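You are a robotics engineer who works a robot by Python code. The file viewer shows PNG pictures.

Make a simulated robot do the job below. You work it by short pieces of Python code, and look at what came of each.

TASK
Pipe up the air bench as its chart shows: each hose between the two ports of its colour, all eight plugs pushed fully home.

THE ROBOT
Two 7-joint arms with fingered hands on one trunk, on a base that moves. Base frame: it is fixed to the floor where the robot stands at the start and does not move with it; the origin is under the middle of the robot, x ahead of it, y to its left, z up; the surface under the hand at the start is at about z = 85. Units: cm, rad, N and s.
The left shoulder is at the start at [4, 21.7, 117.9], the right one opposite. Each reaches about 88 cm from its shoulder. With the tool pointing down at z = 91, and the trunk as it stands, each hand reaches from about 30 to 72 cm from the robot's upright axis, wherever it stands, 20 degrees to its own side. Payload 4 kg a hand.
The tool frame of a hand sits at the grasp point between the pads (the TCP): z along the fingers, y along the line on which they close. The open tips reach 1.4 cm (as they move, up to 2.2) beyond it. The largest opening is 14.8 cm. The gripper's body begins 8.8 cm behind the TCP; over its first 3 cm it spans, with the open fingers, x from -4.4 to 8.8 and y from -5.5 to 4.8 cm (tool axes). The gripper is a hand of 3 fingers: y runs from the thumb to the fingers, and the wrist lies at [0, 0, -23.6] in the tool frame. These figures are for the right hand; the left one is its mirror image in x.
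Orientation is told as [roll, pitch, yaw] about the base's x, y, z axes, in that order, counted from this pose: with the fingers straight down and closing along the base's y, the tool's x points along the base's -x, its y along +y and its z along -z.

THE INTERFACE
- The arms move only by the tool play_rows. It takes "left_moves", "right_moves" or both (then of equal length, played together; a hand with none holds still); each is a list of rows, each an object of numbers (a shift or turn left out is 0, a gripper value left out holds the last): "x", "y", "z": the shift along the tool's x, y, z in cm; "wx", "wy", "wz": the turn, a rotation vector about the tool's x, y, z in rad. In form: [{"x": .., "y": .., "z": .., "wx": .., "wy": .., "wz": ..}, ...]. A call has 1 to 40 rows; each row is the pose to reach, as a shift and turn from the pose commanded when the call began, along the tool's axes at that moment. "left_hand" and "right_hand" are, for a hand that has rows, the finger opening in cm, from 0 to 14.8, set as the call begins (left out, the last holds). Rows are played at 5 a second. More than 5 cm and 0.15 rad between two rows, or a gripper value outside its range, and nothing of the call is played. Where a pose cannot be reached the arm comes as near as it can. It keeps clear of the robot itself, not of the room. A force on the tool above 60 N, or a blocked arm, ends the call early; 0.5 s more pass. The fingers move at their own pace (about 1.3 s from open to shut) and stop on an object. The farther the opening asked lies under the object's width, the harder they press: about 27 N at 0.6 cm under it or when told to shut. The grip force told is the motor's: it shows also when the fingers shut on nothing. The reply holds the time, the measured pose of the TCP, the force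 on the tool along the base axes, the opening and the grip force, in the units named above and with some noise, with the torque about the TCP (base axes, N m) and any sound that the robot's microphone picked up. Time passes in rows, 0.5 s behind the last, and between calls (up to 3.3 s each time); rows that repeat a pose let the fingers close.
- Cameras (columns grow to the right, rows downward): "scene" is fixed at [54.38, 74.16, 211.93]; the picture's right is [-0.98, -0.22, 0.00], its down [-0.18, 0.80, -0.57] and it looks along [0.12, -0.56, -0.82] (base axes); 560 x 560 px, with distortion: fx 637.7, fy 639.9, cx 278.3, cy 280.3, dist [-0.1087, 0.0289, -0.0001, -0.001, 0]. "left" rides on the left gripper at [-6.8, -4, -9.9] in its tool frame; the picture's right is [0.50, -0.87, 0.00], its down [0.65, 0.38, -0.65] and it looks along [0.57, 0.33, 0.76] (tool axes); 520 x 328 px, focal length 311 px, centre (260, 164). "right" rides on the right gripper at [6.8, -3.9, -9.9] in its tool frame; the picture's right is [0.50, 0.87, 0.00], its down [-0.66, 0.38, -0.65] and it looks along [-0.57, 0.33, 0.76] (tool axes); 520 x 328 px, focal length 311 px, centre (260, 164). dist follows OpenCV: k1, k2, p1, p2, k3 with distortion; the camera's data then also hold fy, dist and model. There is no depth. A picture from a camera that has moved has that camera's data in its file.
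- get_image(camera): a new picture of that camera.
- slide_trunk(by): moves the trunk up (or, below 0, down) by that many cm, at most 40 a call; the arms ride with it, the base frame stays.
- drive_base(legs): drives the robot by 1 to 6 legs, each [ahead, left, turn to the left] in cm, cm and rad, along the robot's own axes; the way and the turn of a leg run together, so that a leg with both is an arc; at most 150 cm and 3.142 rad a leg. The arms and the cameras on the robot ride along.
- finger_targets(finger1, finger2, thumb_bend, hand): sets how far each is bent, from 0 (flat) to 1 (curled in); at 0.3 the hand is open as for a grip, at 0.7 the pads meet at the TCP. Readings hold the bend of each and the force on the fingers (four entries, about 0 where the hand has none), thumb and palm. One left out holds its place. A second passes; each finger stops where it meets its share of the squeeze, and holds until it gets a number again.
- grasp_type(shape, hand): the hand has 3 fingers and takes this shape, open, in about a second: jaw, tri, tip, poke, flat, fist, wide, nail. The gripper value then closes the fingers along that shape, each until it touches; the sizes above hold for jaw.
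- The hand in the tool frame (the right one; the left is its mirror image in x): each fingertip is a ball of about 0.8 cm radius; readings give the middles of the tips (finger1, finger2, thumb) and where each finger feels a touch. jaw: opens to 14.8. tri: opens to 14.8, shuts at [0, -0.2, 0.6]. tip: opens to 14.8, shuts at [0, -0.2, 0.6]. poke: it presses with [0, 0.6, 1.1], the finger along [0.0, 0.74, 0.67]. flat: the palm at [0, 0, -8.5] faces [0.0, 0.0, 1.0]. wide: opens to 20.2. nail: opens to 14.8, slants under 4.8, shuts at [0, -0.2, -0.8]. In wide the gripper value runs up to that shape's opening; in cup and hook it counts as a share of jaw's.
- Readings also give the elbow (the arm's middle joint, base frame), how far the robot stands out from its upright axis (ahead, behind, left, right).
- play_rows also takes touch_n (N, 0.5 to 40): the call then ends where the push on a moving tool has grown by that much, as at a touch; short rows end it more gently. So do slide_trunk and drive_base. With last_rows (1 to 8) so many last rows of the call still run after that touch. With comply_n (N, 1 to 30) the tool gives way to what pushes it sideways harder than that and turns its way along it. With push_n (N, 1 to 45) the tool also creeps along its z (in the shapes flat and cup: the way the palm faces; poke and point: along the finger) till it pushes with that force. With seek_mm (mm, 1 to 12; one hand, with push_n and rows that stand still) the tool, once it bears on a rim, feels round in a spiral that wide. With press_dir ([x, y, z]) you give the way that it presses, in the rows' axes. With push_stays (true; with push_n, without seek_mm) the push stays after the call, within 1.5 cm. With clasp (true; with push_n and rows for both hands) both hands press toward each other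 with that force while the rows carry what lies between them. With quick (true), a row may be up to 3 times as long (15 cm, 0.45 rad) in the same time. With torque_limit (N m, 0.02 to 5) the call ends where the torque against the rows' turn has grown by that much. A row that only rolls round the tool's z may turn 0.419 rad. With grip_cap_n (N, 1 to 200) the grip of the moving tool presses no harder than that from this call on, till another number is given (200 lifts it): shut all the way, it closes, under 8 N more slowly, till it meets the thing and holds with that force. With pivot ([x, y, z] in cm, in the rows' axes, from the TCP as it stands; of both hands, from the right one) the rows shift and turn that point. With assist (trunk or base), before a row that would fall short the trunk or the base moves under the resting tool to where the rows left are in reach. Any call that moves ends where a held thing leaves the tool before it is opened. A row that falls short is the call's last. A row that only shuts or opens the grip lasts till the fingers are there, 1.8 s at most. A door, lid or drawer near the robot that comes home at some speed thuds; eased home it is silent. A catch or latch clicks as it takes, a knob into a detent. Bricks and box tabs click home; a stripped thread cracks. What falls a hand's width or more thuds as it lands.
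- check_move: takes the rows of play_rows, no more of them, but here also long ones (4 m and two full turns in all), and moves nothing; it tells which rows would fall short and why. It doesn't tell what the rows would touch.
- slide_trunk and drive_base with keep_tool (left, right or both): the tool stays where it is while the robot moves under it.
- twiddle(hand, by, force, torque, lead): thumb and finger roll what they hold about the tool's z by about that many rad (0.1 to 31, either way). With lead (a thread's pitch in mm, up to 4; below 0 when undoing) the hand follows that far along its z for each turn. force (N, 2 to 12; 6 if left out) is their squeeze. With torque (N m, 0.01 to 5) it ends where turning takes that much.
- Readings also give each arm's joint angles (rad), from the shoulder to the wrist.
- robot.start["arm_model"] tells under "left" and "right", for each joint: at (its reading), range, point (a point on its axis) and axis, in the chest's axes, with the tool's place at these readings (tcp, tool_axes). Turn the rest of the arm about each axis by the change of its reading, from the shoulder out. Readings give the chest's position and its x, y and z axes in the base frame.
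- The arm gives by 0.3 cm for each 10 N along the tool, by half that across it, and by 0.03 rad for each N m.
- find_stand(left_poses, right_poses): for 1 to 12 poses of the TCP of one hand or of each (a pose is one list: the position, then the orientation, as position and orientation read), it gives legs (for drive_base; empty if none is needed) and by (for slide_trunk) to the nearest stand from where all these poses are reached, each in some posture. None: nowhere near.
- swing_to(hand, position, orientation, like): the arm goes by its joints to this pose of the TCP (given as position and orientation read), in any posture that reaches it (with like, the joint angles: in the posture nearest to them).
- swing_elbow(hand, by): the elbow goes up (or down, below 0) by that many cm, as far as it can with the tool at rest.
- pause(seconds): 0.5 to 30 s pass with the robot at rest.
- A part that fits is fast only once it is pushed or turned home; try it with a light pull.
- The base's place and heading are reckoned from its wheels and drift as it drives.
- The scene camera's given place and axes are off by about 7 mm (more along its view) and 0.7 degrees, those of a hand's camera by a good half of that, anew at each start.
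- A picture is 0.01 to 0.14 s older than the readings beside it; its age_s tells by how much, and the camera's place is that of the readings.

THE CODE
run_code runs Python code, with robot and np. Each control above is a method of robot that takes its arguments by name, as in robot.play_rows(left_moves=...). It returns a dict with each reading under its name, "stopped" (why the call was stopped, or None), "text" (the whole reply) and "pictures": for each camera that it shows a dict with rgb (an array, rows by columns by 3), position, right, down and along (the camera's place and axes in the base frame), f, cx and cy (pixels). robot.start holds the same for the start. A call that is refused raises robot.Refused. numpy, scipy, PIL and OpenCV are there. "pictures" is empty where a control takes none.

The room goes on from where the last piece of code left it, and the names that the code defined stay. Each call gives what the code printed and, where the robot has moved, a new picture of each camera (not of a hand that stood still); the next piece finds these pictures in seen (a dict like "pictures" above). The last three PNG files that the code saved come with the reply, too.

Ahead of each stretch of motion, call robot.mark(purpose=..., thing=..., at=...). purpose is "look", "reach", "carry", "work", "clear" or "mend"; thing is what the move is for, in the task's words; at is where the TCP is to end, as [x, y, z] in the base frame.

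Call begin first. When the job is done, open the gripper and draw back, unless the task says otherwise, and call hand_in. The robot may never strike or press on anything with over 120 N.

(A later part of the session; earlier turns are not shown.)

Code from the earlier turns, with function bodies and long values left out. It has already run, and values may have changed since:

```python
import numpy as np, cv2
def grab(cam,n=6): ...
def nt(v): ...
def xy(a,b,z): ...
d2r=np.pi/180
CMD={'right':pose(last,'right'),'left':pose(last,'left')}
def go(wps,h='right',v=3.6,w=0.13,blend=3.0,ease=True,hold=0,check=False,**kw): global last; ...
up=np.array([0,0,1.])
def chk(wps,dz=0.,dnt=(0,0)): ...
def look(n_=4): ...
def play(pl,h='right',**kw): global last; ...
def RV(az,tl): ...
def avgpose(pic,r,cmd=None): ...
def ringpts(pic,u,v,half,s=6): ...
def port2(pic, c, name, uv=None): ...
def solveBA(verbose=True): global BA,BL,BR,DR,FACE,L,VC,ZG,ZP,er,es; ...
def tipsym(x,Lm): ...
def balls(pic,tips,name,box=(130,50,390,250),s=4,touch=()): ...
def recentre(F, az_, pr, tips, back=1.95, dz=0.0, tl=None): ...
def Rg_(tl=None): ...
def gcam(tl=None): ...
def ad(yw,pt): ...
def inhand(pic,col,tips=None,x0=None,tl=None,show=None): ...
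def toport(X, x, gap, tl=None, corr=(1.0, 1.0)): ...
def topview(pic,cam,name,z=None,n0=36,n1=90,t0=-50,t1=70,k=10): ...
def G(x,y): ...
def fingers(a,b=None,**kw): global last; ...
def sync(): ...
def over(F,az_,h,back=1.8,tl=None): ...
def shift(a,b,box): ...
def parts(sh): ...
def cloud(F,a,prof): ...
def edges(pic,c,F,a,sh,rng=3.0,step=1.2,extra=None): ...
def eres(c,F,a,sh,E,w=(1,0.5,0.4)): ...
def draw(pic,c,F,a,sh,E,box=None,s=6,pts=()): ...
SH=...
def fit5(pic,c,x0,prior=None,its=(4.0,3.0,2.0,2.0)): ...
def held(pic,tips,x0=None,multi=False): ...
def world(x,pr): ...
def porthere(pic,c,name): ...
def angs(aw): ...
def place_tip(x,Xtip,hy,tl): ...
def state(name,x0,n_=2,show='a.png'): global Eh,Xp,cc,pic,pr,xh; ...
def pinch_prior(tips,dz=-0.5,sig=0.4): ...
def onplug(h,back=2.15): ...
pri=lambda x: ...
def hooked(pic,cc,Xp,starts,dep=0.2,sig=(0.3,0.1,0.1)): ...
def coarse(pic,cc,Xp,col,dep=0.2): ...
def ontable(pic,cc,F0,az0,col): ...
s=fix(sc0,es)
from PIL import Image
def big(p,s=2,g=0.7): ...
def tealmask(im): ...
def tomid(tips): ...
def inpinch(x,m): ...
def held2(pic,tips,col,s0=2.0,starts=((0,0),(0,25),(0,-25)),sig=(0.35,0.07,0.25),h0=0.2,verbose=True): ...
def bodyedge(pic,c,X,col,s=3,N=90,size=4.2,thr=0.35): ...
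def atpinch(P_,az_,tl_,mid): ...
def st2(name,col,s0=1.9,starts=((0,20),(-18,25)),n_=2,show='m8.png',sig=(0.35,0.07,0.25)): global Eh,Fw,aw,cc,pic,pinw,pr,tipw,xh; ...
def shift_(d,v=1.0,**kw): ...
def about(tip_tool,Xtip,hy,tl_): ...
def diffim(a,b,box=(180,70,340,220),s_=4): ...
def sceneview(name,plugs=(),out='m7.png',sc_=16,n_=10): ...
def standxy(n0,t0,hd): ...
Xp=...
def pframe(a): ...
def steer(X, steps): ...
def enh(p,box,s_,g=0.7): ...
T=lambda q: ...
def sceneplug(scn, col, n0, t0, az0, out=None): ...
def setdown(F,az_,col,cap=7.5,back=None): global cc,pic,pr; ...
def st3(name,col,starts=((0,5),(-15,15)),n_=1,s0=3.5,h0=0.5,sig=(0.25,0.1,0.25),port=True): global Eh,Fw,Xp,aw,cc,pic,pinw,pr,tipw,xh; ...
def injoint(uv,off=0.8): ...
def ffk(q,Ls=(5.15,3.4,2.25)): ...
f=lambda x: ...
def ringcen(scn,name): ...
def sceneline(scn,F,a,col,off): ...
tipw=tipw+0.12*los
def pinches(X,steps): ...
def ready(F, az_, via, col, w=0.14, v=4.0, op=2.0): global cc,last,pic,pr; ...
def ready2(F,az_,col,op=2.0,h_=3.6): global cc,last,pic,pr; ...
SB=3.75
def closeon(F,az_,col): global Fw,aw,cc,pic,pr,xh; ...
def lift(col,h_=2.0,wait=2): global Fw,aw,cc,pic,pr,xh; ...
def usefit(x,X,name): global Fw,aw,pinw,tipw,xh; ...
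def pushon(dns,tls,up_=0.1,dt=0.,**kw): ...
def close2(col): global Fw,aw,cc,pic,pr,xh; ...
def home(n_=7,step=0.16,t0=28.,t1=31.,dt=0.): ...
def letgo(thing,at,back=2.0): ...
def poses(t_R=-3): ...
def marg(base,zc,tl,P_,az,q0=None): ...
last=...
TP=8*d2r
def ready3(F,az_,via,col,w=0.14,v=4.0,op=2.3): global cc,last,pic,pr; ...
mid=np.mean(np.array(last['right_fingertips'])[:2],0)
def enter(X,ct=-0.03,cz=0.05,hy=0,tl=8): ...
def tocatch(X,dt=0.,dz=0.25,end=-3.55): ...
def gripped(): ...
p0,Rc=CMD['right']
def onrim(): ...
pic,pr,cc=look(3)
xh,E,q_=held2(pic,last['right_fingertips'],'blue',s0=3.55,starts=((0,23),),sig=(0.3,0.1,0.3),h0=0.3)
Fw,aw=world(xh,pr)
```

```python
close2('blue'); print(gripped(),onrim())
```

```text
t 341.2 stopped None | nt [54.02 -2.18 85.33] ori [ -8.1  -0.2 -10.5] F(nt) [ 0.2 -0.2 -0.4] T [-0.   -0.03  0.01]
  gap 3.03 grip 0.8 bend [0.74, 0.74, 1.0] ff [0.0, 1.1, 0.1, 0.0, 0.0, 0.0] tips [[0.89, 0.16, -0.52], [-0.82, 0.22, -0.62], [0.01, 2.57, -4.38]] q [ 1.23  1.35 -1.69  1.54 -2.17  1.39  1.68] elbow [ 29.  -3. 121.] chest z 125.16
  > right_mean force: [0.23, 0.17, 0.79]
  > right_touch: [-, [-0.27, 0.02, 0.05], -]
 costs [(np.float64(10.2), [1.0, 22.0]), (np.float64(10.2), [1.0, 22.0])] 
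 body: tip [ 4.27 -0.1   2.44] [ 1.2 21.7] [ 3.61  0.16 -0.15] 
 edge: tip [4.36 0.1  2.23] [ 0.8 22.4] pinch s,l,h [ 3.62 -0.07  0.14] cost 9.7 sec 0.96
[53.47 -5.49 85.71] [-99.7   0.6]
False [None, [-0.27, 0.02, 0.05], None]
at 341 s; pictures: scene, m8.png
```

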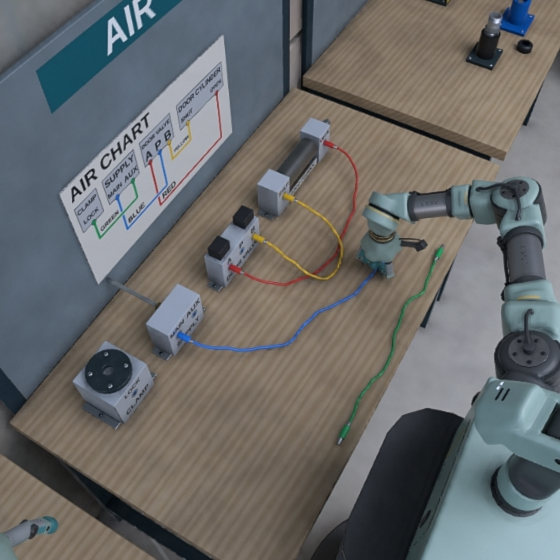

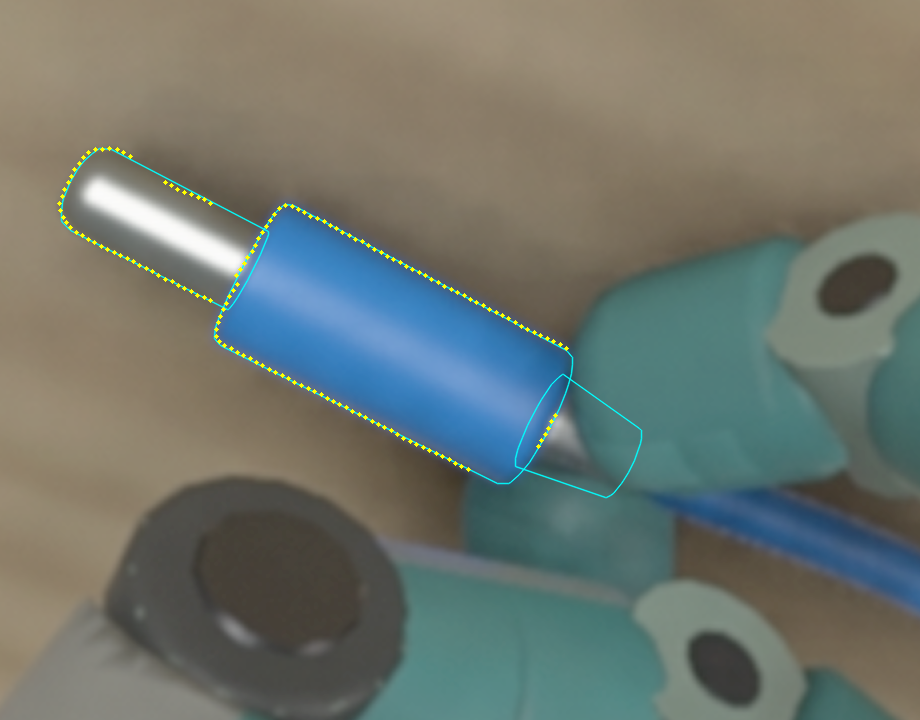

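```python
robot.mark(purpose='carry',thing='blue hose plug to VALVE P',at=list(np.round(atpinch((77.0,13.8,90.2),0,8,mid)[0],1)))
r=lift('blue',wait=0)
```

```text
t 343.0 stopped None | nt [54.17 -2.19 87.24] ori [ -8.1  -0.2 -10.5] F(nt) [-0.   0.1 -0.4] T [ 0.01 -0.03  0.04]
  gap 2.95 grip 0.1 bend [0.73, 0.74, 1.0] ff [0.0, 0.4, 0.1, 0.1, 0.0, 0.0] tips [[0.89, 0.16, -0.52], [-0.82, 0.22, -0.62], [0.04, 2.71, -4.15]] q [ 1.27  1.37 -1.68  1.57 -2.19  1.45  1.65] elbow [ 29.  -3. 122.] chest z 125.16
  > right_touch: [-, [-0.54, -0.57, -0.36], -]
  > right joints allow a turn about the tool's z of: [1.396, -4.712]
 costs [(np.float64(4.7), [2.0, 21.0])] 
 body: tip [4.35 0.03 2.26] [ 1.7 21.2] [ 3.61  0.08 -0.  ] 
 edge: tip [4.4  0.13 2.13] [ 1. 22.] pinch s,l,h [ 3.62 -0.09  0.22] cost 6.5 sec 0.63
[53.64 -5.48 87.56] [-99.6   0.2]
at 343 s; pictures: scene, right, m8.png
```

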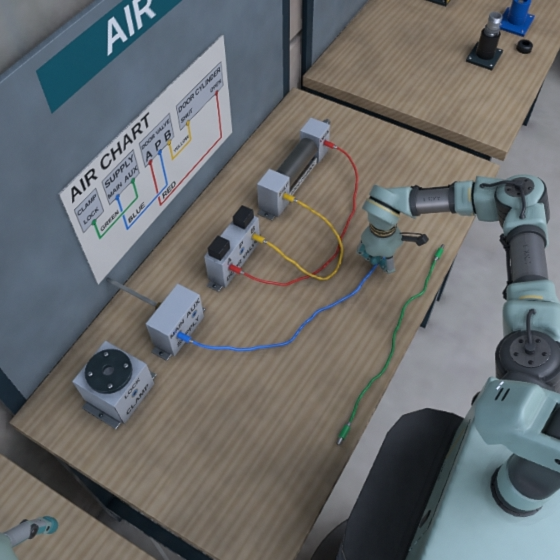

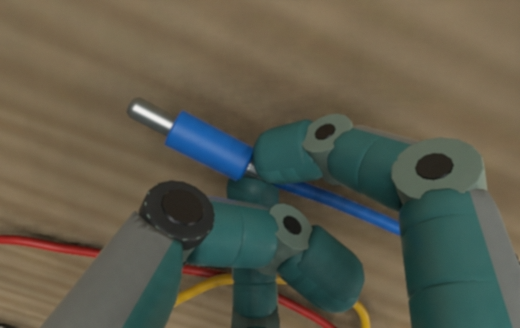

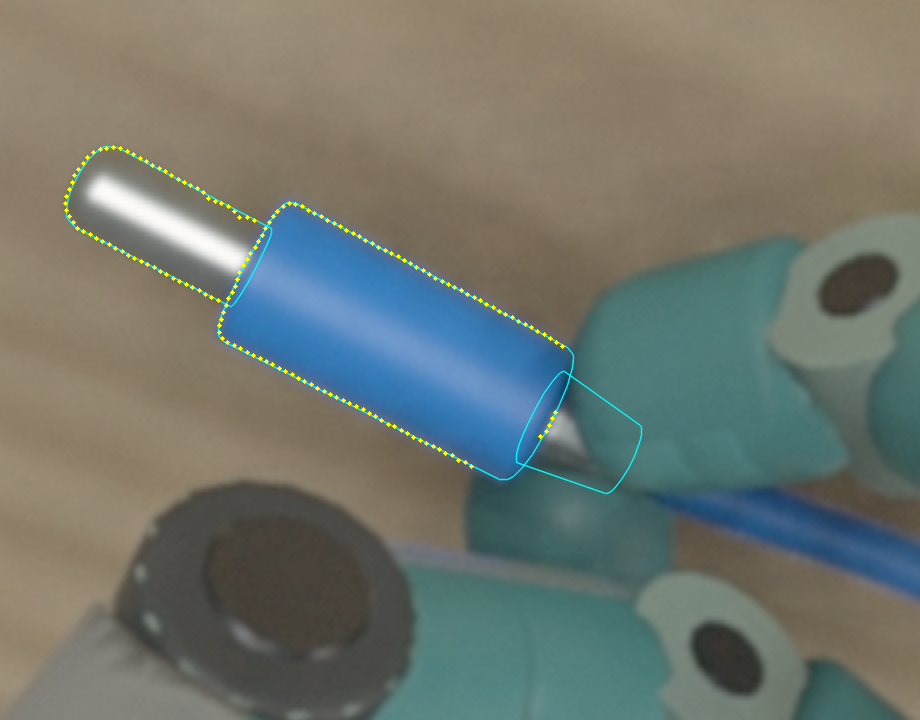

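```python
sync(); mid=np.mean(np.array(last['right_fingertips'])[:2],0); CMD['right']=(pr[0],CMD['right'][1]); P0=nt(pr[0]+pr[1]@mid); print(P0)
W=[atpinch((56.5,-0.5,91.5),-86,8,mid),atpinch((64,5,93.8),-52,8,mid),atpinch((71.5,11,93.0),-16,8,mid),atpinch((76.6,13.8,90.6),0,8,mid)]
print(chk(W))
r=go(W,v=2.3,w=0.115,blend=1.5)
st3('P','blue',starts=((0,24),(-12,32)),h0=0.35,s0=3.6,n_=4)
```

```text
[54.161 -1.898 87.767]
every row is in reach
t 347.3 stopped None | nt [76.94 13.73 89.9 ] ori [-8.  -0.2 90.1] F(nt) [ 0.3  0.3 -0.3] T [ 0.02 -0.06 -0.02]
  gap 3.06 grip 0.8 bend [0.73, 0.74, 1.0] ff [0.1, 0.3, 0.1, 0.0, 0.0, 0.0] tips [[0.89, 0.16, -0.52], [-0.82, 0.22, -0.62], [-0.03, 2.66, -4.36]] q [ 1.41  0.78 -1.69  0.97 -1.97  1.39 -0.14] elbow [ 46.  10. 121.] chest z 125.28
  > right_touch: [-, [-0.54, -0.51, -0.35], -]
  > right joints allow a turn about the tool's z of: [3.316, -2.793]
 costs [(np.float64(9.0), [-0.0, 21.0]), (np.float64(15.5), [-4.0, 25.0])] 
 body: tip [4.45 0.09 1.98] [-0.4 20.6] [ 3.61 -0.16  0.25] 
 edge: tip [ 4.37 -0.06  2.17] [-1.4 22.5] pinch s,l,h [ 3.6  -0.1   0.21] cost 7.6 sec 0.77
P seen [83.06 13.91 90.45] map [83.3  13.7  90.39] ring 0.83
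tip-hole (n,t,z) [-1.28 -0.21 -0.18] plug yaw,pitch [-1.2  0.5] pinch-hole [-6.4  -0.2  -0.02]
at 347 s; pictures: scene, right, m8.png, m7.png
```

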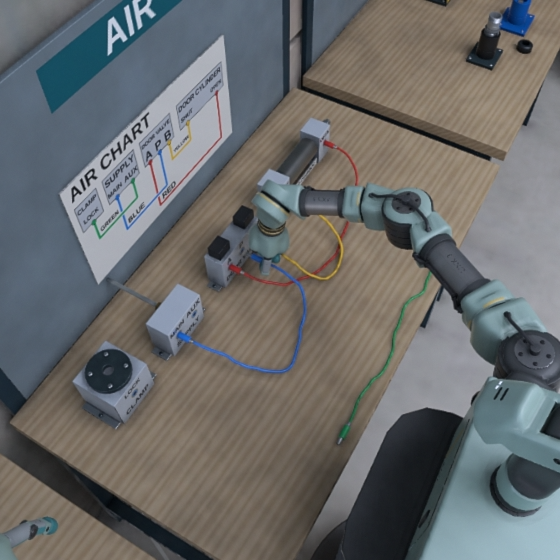

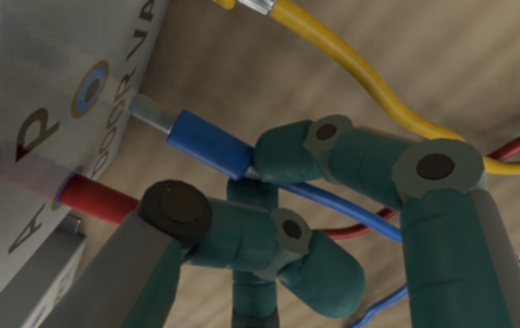

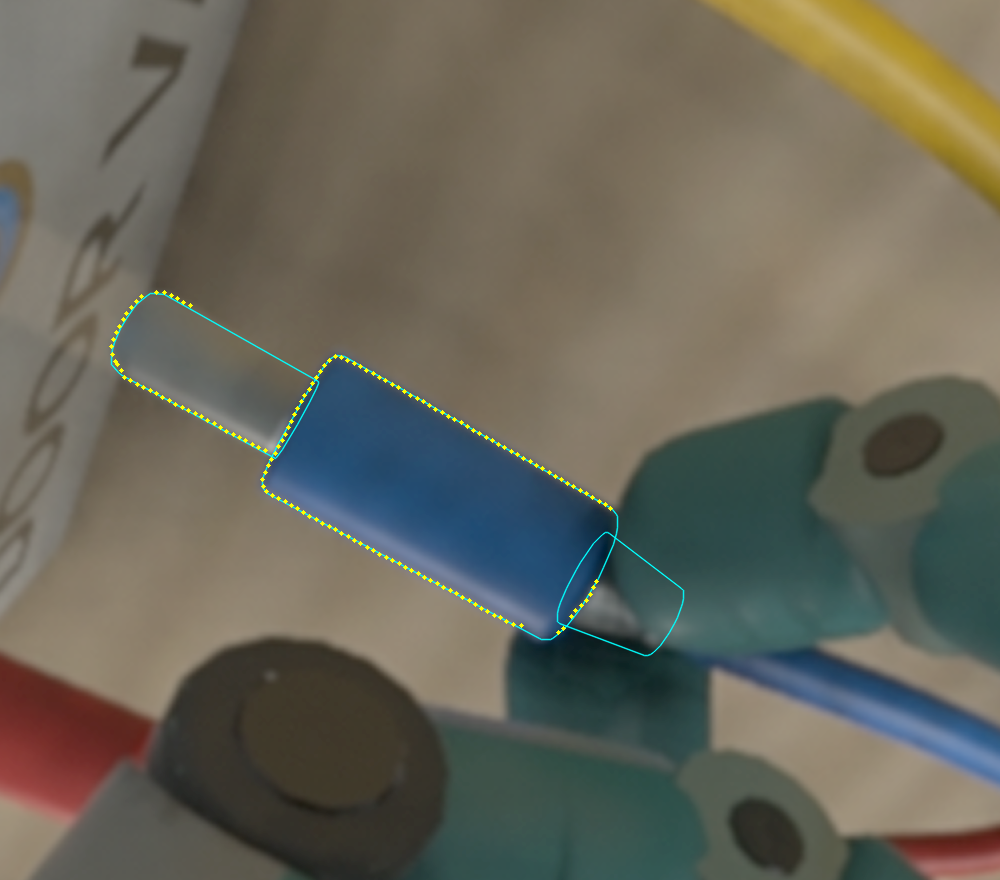

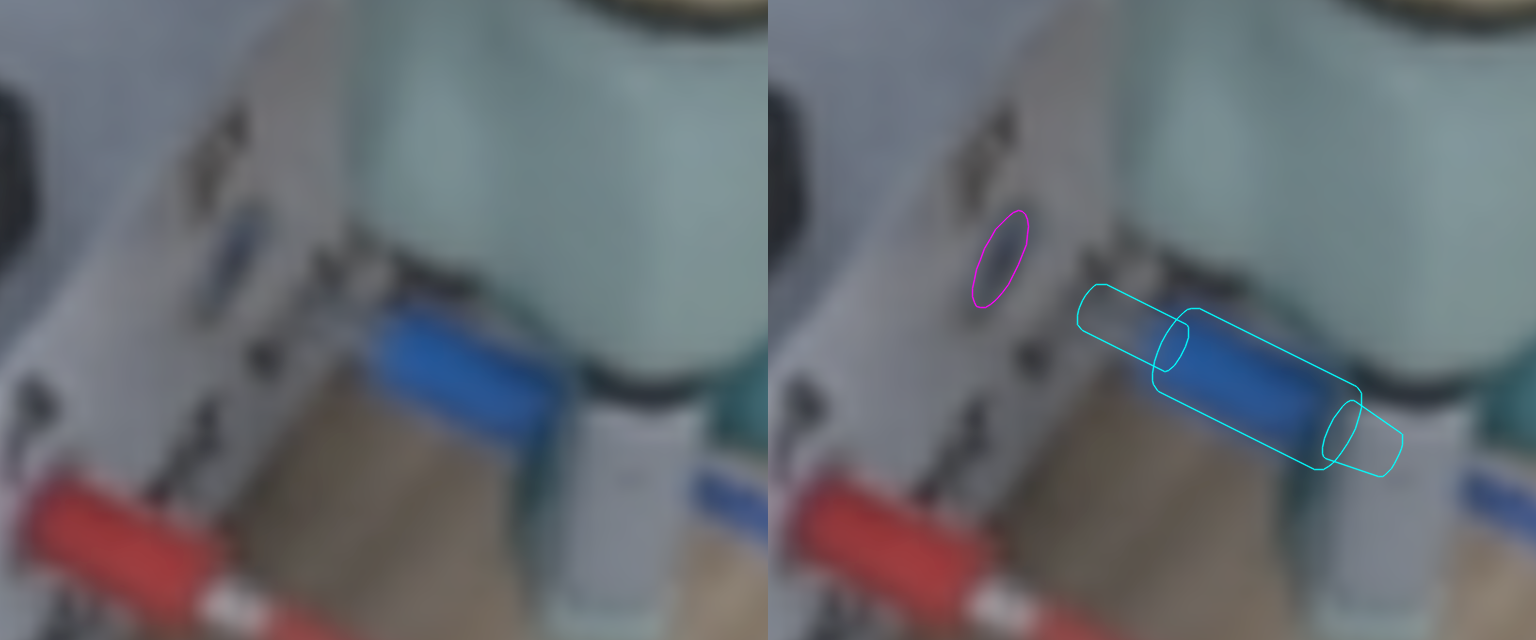

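```python
X=Xp.copy()
robot.mark(purpose='work',thing='blue hose plug into VALVE P',at=list(np.round(atpinch((80.3,13.9,90.7),0,30,mid)[0],1)))
r=enter(X,ct=-0.04,cz=0.04)
st3('P','blue',starts=((0,22),),h0=0.25,s0=3.6,n_=3,port=False); print(nt(pinw-X).round(2),nt(tipw-X).round(2))
```

```text
t 349.1 stopped None | nt [78.45 13.91 90.3 ] ori [-8.  -0.2 90. ] F(nt) [-1.1  0.1 -0.1] T [-0.04  0.01  0.02]
  gap 2.97 grip 0.1 bend [0.73, 0.74, 1.0] ff [0.1, 0.3, 0.0, 0.0, 0.0, 0.0] tips [[0.87, 0.32, -0.66], [-0.82, 0.22, -0.62], [-0.02, 2.65, -4.33]] q [ 1.42  0.72 -1.68  0.85 -1.95  1.41 -0.21] elbow [ 48.  12. 120.] chest z 125.28
  > right_touch: [-, [-0.53, -0.46, -0.36], -]
  > right joints allow a turn about the tool's z of: [3.316, -2.793]
 costs [(np.float64(9.7), [-1.0, 19.0])] 
 body: tip [4.46 0.06 1.85] [-0.6 18.9] [ 3.68 -0.13  0.27] 
 edge: tip [ 4.4  -0.01  1.97] [-0.4 19.9] pinch s,l,h [ 3.66 -0.05  0.23] cost 6.1 sec 0.69
tip-hole (n,t,z) [-0.    0.23  0.09] plug yaw,pitch [-0.4 -2. ] pinch-hole [-5.18  0.22  0.5 ]
[-4.94  0.01  0.44] [0.24 0.02 0.02]
at 349 s; pictures: scene, right, m8.png, m7.png
```

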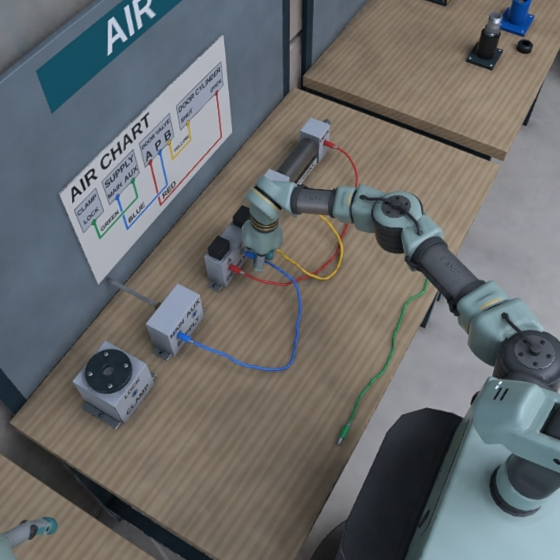

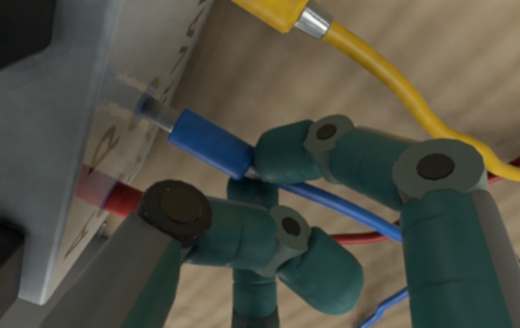

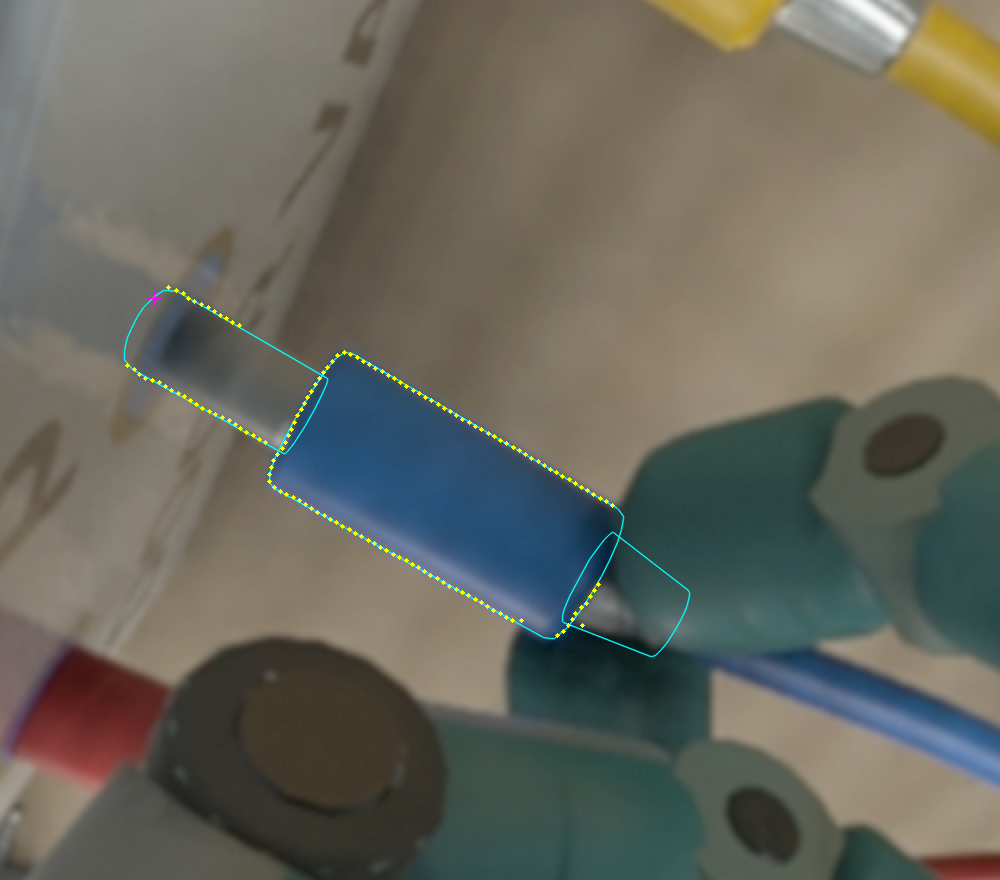

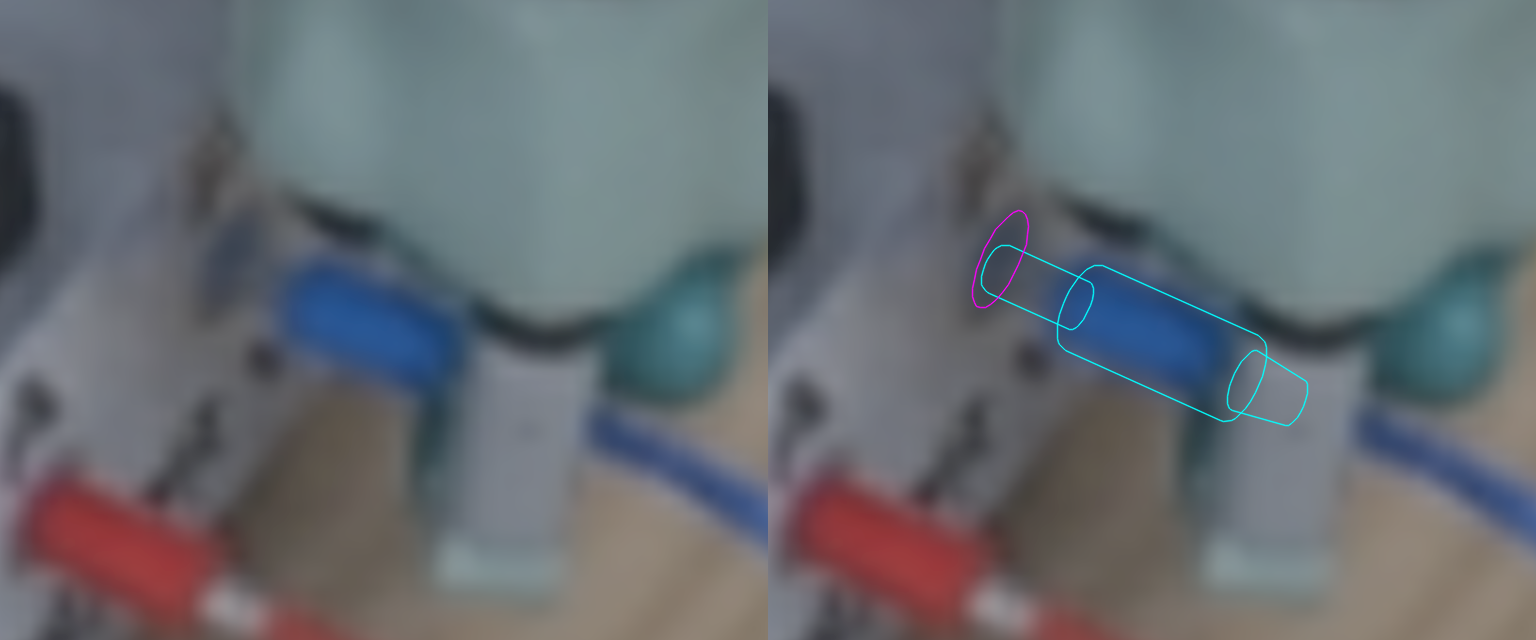

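```python
W=pinches(X,[(-4.78,0.01,0.38,0,9),(-4.62,0.01,0.33,0,10.5),(-4.46,0.01,0.3,0,12.5),(-4.3,0.01,0.28,0,15),(-4.14,0.01,0.26,0,18),(-3.98,0.01,0.25,0,21),(-3.82,0.01,0.25,0,24),(-3.68,0.01,0.26,0,26.5),(-3.55,0.01,0.28,0,28)])
r=play(W,touch_n=13,grip_cap_n=24)
st3('P','blue',starts=((0,3),),h0=0.1,s0=3.6,n_=3,port=False); print(nt(pinw-X).round(2),nt(tipw-X).round(2))
```

```text
t 351.4 stopped None | nt [79.63 13.87 90.32] ori [-27.8   0.   89.6] F(nt) [-6.4 -0.6 -0.1] T [0.01 0.01 0.02]
  gap 2.61 grip 4.2 bend [0.74, 0.72, 1.0] ff [3.8, 4.2, 0.0, 0.0, 0.0, 0.0] tips [[0.6, 0.65, -0.54], [-0.99, 0.6, -0.57], [-0.03, 2.78, -4.09]] q [ 1.31  0.91 -1.59  1.26 -2.17  1.02  0.26] elbow [ 42.   6. 119.] chest z 125.31
  > right_touch: [[0.3, 0.1, 0.03], [-0.75, 0.08, 0.11], -]
  > right joints allow a turn about the tool's z of: [3.316, -3.316]
 costs [(np.float64(6.8), [-2.0, 0.0])] 
 body: tip [4.31 0.14 0.23] [-2.1  0.1] [ 3.6  -0.13 -0.05] 
 edge: tip [4.28 0.13 0.3 ] [-1.6  1.3] pinch s,l,h [ 3.58 -0.08 -0.02] cost 7.1 sec 0.72
tip-hole (n,t,z) [0.64 0.28 0.05] plug yaw,pitch [-2. -1.] pinch-hole [-4.46  0.37  0.11]
[-4.22  0.17  0.05] [ 0.88  0.07 -0.02]
at 351 s; pictures: scene, right, m8.png, m7.png
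```

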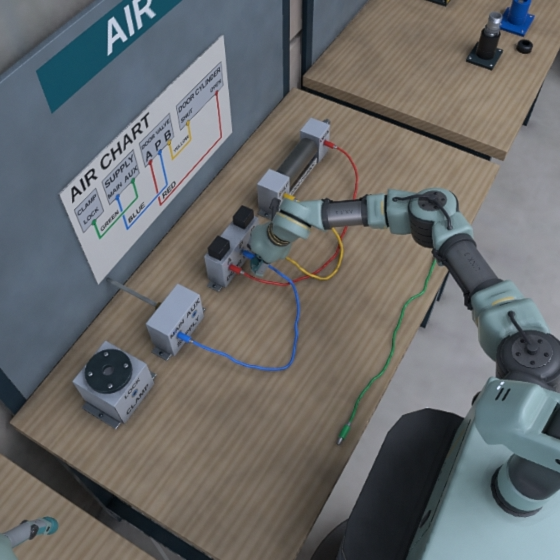

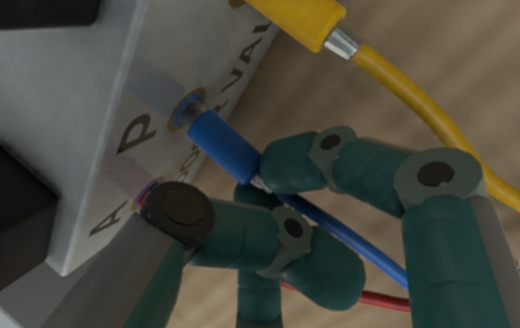

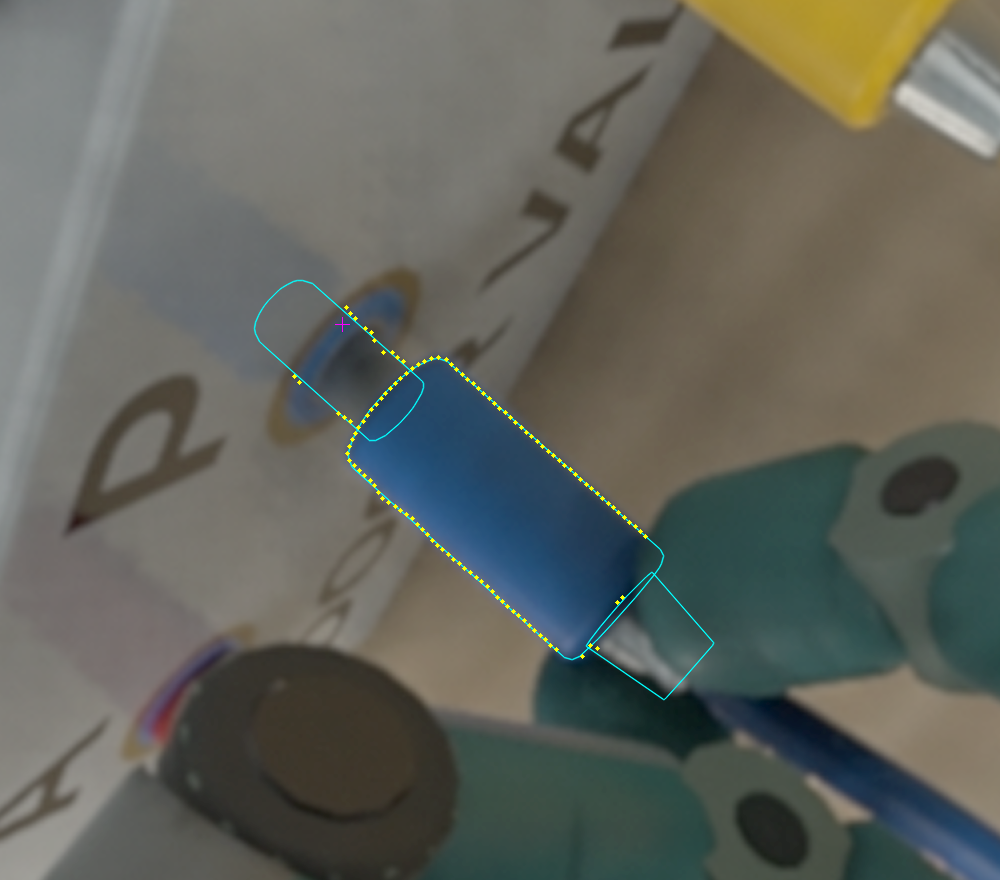

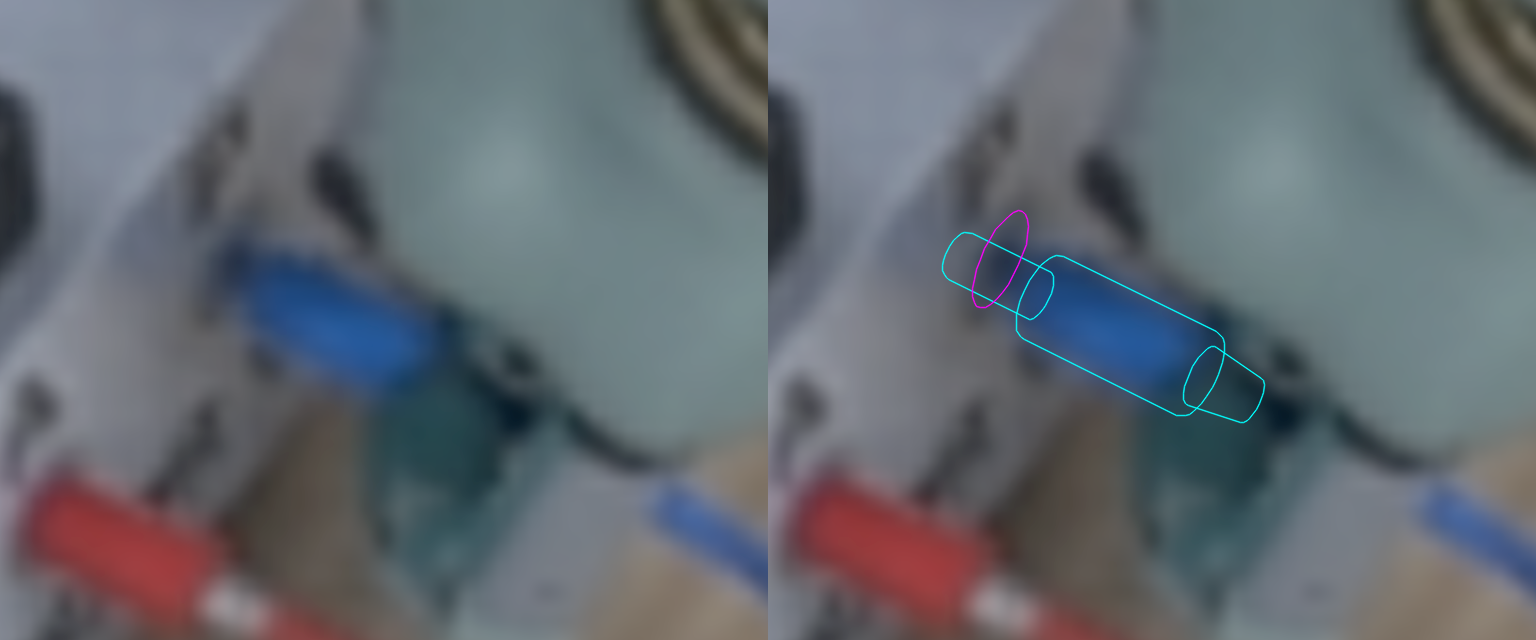

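```python
def home(n_=8,step=0.16,t0=28.,t1=31.,dt=0.,sl=0.42):
    r=fingers(1.0)
    if 'snap' in r['text']: return r
    fz=np.clip(nt(np.array(r['right_wrist_force']))[2],0,4); p0,Rc=CMD['right']; mid=np.mean(np.array(last['right_fingertips'])[:2],0); P0=p0+Rc@mid; W=[]
    for k in range(1,n_+1):
        R=RV(0,(t0+(t1-t0)*k/n_)*d2r); W.append((P0+xy(step*k,dt*step*k,0.07*fz*min(1,k/2)+sl*step*k)-R@mid,R))
    return play(W)
r=home(n_=8,dt=-0.08)
st3('P','blue',starts=((0,0),),h0=0.1,s0=3.5,n_=3,port=False); print(nt(pinw-X).round(2),nt(tipw-X).round(2))
```

```text
t 352.3 stopped None | nt [79.62 13.89 90.32] ori [-27.8   0.   89.6] F(nt) [-10.5  -0.6  -0.2] T [-0.01  0.03  0.04]
  gap 2.92 grip 3.1 bend [0.73, 0.72, 1.0] ff [1.8, 4.8, 0.0, 0.0, 0.1, 0.0] tips [[0.71, 0.48, -0.36], [-0.87, 0.47, -0.37], [-0.03, 2.78, -4.09]] q [ 1.31  0.92 -1.59  1.26 -2.17  1.02  0.26] elbow [ 42.   6. 119.] chest z 125.36
  > right_mean force: [-8.46, 2.51, -0.01]
  > right_touch: [[0.46, -0.09, -0.1], [-0.72, 0.03, 0.1], -]
t 354.2 stopped None | nt [80.44 13.84 90.66] ori [-29.9  -0.1  89.7] F(nt) [-17.1  -0.2  -1.1] T [0.02 0.07 0.04]
  gap 2.58 grip 8.1 bend [0.73, 0.71, 1.0] ff [6.7, 9.5, 0.0, 0.1, 0.0, 0.0] tips [[0.58, 0.81, -0.32], [-1.03, 0.86, -0.25], [0.0, 2.75, -3.84]] q [ 1.3   0.91 -1.58  1.24 -2.18  0.98  0.27] elbow [ 43.   7. 119.] chest z 125.27
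  > right_touch: [[0.39, 0.34, 0.06], [-0.73, 0.36, 0.19], -]
  > right joints allow a turn about the tool's z of: [3.142, -3.491]
  > heard: snap
 costs [(np.float64(21.6), [-0.0, -2.0])] 
 body: tip [ 4.23  0.16 -0.17] [-0.3 -2.4] [ 3.56  0.05 -0.22] 
 edge: tip [ 4.38  0.32 -0.34] [ 0.6 -1.5] pinch s,l,h [ 3.72 -0.04  0.02] cost 7.7 sec 0.74
tip-hole (n,t,z) [ 1.52  0.41 -0.09] plug yaw,pitch [ 0.3 -1.7] pinch-hole [-3.72  0.35  0.09]
[-3.48  0.14  0.03] [ 1.76  0.2  -0.15]
at 354 s; pictures: scene, right, m8.png, m7.png
```

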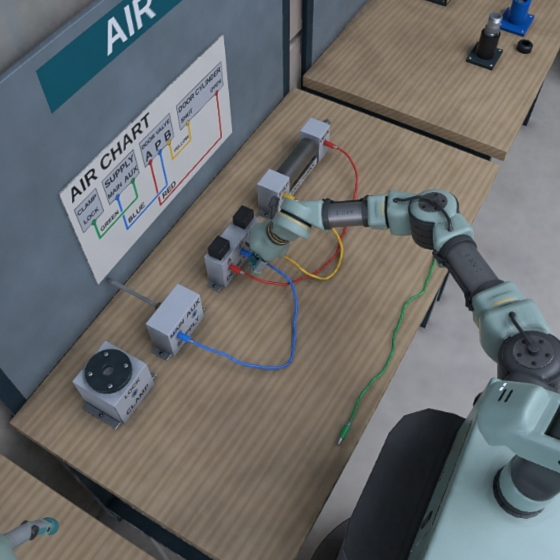

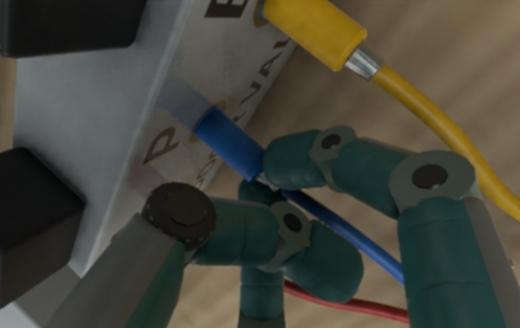

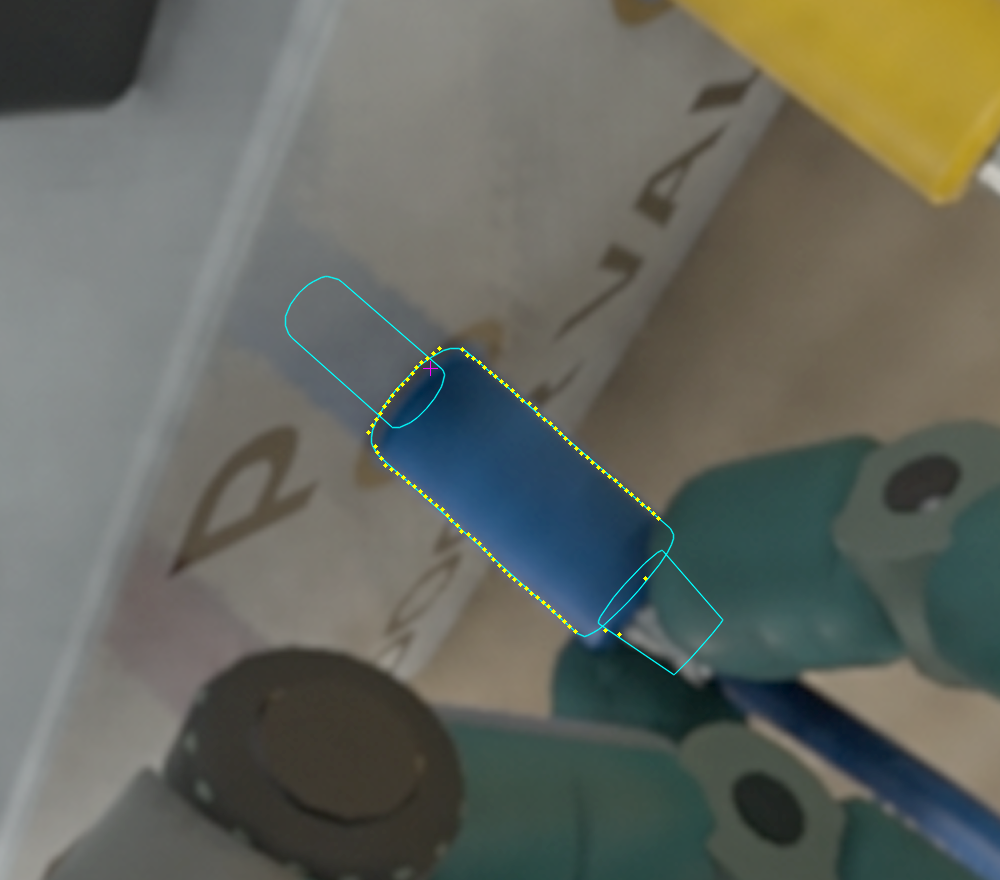

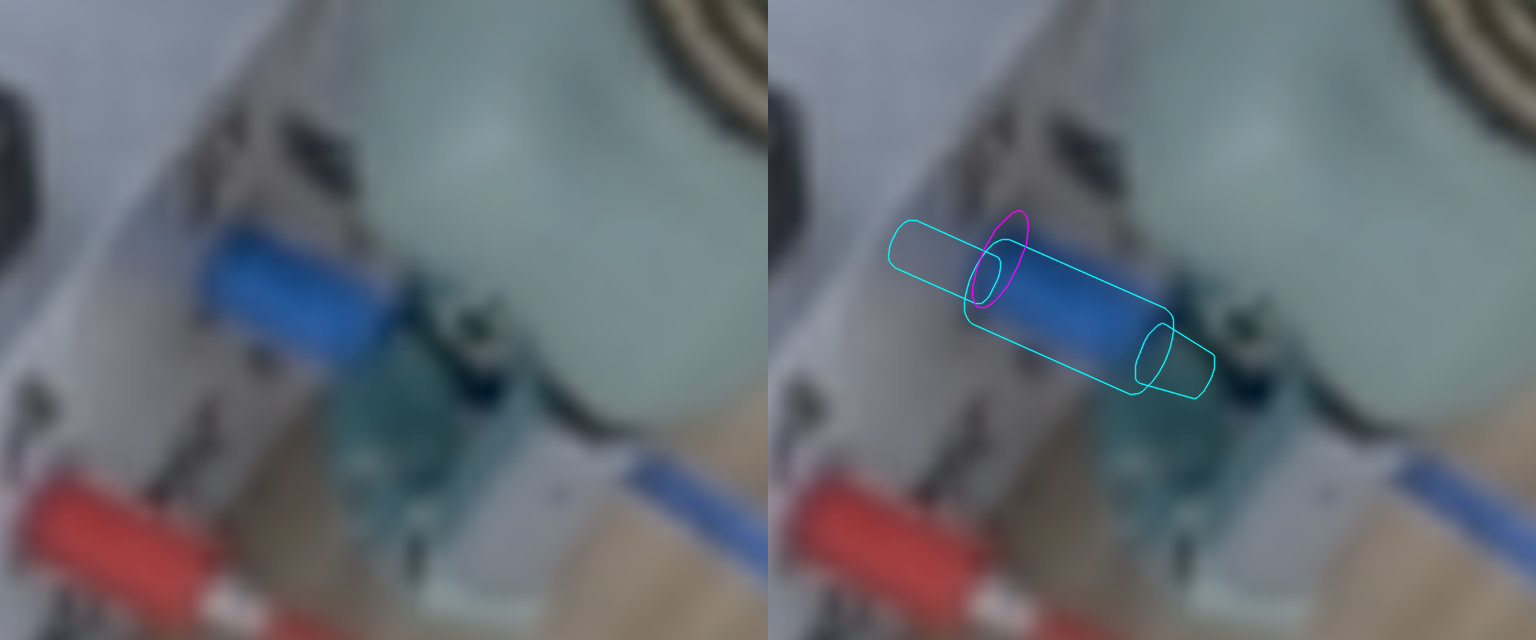

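```python
letgo('blue hose plug in VALVE P',xy(76,13.9,95),back=1.7)
scn,_=grab('scene',10); topview(scn,s,'m6.png')
pic,pr,cc=look(3); Image.fromarray(pic['rgb']).resize((1040,656),Image.LANCZOS).save('m8.png')
Fg,azg=sceneplug(scn,'green',42.4,39.9,90*d2r); Fg=Fg+xy(-0.15,0.15,0); print(nt(Fg))
p0,Rc=CMD['right']
ex=[(p0+xy(-1.2,0,1.2),Rc),(p0+xy(-3.5,1.0,5.5),RV(6*d2r,26*d2r))]
via=[(xy(58,28,96),RV(58*d2r,13*d2r)),(xy(46.5,35.5,91.5),RV(86*d2r,8*d2r))]
print(chk(ex+via+[over(Fg,azg,3.8,SB,TP),over(Fg,azg,0,SB,TP)]))
```

```text
t 355.8 stopped None | nt [79.57 13.85 90.64] ori [-30.7   0.   89.9] F(nt) [-0.8  0.7 -1.6] T [-0.03  0.03 -0.01]
  gap 2.98 grip 1.6 bend [0.73, 0.73, 1.0] ff [0.9, 3.4, 0.0, 0.0, 0.0, 0.0] tips [[0.79, 0.24, -0.34], [-0.78, 0.17, -0.25], [0.0, 2.75, -3.84]] q [ 1.29  0.95 -1.57  1.32 -2.23  0.97  0.33] elbow [ 41.   5. 119.] chest z 125.37
  > right_touch: [[0.54, -0.39, 0.47], [-0.65, -0.46, 0.57], -]
  > right joints allow a turn about the tool's z of: [3.142, -3.665]
t 357.1 stopped None | nt [79.55 13.79 90.69] ori [-30.7  -0.1  89.8] F(nt) [ 0.  -0.1  0.2] T [-0.02  0.02  0.  ]
  gap 3.9 grip 0.0 bend [0.6, 0.6, 1.0] ff [0.1, 0.0, 0.0, 0.0, 0.1, 0.0] tips [[2.32, 1.2, 0.54], [-2.33, 1.27, 0.43], [0.03, 2.77, -4.08]] q [ 1.29  0.95 -1.57  1.32 -2.23  0.97  0.33] elbow [ 41.   5. 119.] chest z 125.37
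  > right_mean force: [-0.26, 0.22, -0.59]
green centre [42.4  39.82 85.68] az 89.0
[42.28  41.412 85.684]
every row is in reach
at 357 s; pictures: scene, right, m6.png, m8.png
```

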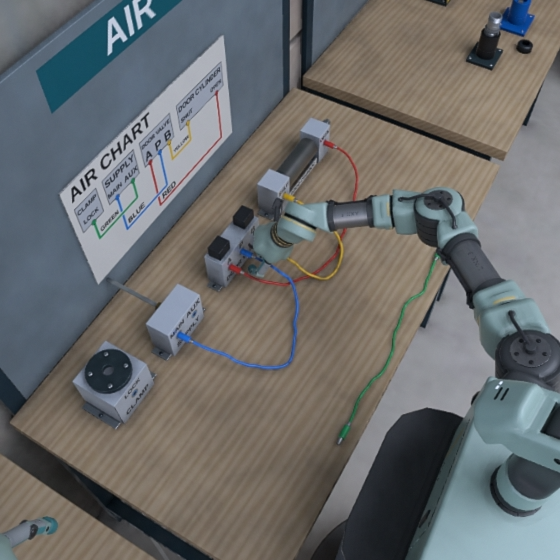

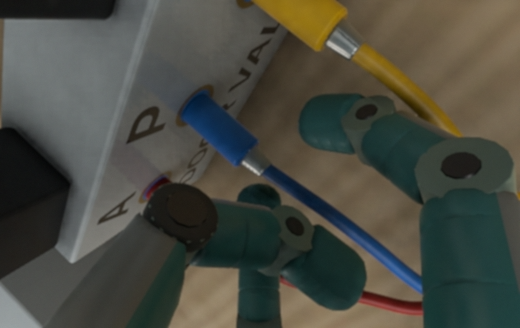

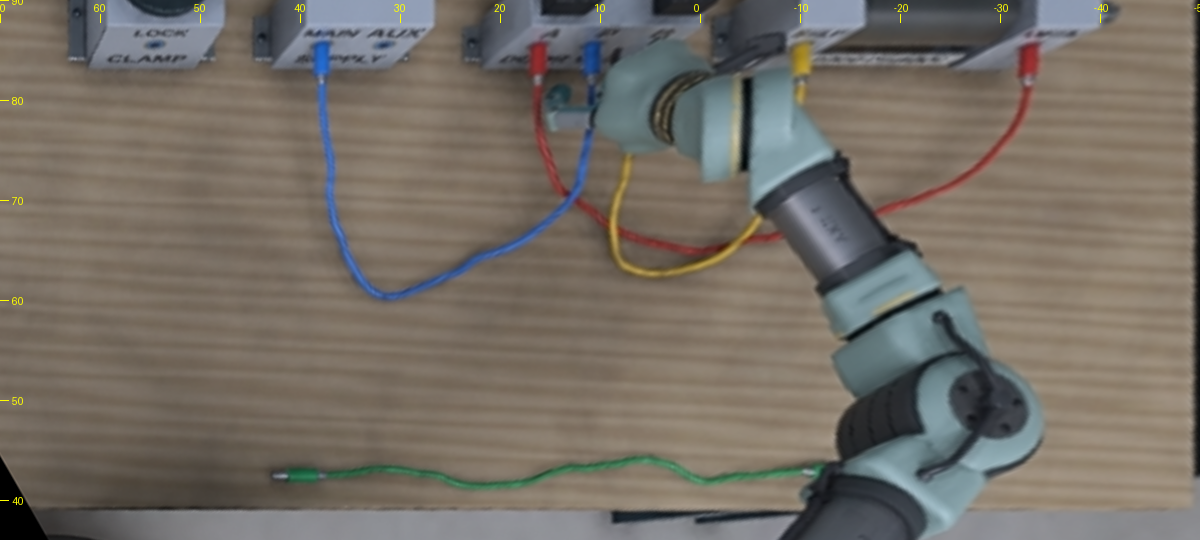

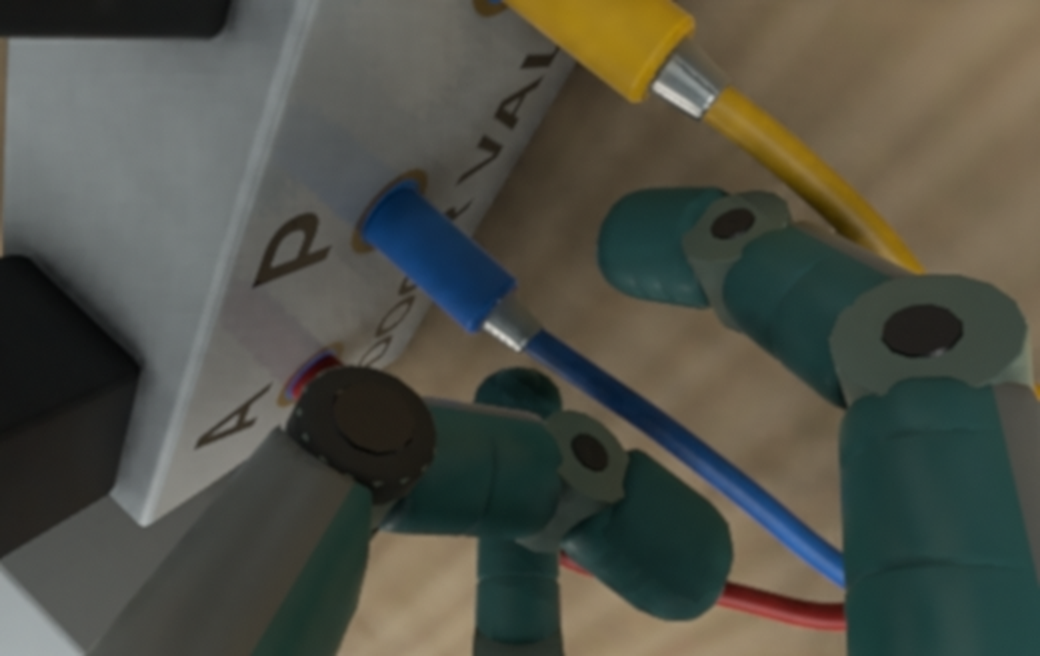

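```python
def chroma(im,col):
    im=im.astype(float); r,g,b=[im[...,i] for i in range(3)]; s_=r+g+b+25
    return {'red':(r-g)/s_,'green':np.minimum(g-r,1.6*(g-b)-0.03*s_)/s_,'blue':(b-r)/s_,'yellow':(np.minimum(r,1.25*g)-b)/s_}[col]
robot.mark(purpose='reach',thing='green hose plug for CLAMP LOCK',at=list(np.round(over(Fg,azg,0,SB,TP)[0],1)))
r=go(ex,v=2.4,w=0.1,blend=1.5)
if not r['stopped']:
    o_=ready3(Fg,azg,via,'green',op=2.1)
    if o_: F,az=o_
```

```text
t 358.6 stopped None | nt [75.96 14.83 96.1 ] ori [-26.2  -0.1  96.2] F(nt) [ 0.1  0.3 -0.2] T [0.   0.03 0.01]
  gap 3.73 grip 0.1 bend [0.6, 0.6, 1.0] ff [0.0, 0.1, 0.1, 0.0, 0.1, 0.1] tips [[2.32, 1.31, 0.65], [-2.25, 1.22, 0.55], [-0.07, 2.77, -3.79]] q [ 1.42  1.04 -1.6   1.49 -2.16  1.16  0.15] elbow [ 39.   3. 122.] chest z 125.31
  > right joints allow a turn about the tool's z of: [3.316, -3.316]
t 362.6 stopped None | nt [42.15 38.58 88.82] ori [ -8.    0.3 179.1] F(nt) [-0.2  0.9 -0.5] T [-0.01  0.02  0.02]
  gap 2.09 grip 0.2 bend [0.7, 0.7, 0.57] ff [0.1, 0.0, 0.0, 0.0, 0.0, 0.0] tips [[1.61, 0.97, -0.93], [-1.52, 0.97, -0.74], [0.02, -1.93, -0.79]] q [ 1.38  0.83 -1.94  2.49 -2.53  1.48 -0.19] elbow [ 44.   8. 119.] chest z 125.16
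  > right joints allow a turn about the tool's z of: [3.84, -3.316]
t 363.6 stopped None | nt [42.14 38.57 88.81] ori [ -7.8   0.3 179. ] F(nt) [0.1 0.6 0.5] T [-0.03  0.    0.01]
  gap 2.04 grip 0.0 bend [0.7, 0.7, 0.98] ff [0.0, 0.0, 0.1, 0.1, 0.1, 0.0] tips [[1.61, 0.97, -0.93], [-1.52, 0.97, -0.74], [-0.06, 2.46, -3.51]] q [ 1.38  0.83 -1.94  2.49 -2.53  1.48 -0.19] elbow [ 44.   8. 119.] chest z 125.16
  > right_mean force: [0.2, 0.0, 0.04]
plug front [42.09 41.36 85.68] az 90.9 res 0.23
 edge fit [42.13 41.34 85.72] 90.6 0.21
[[-3.9  -1.58  3.89]
 [-3.79  1.55  3.68]
 [-5.68  0.15  6.23]]
at 364 s; pictures: scene, right, m8.png
```

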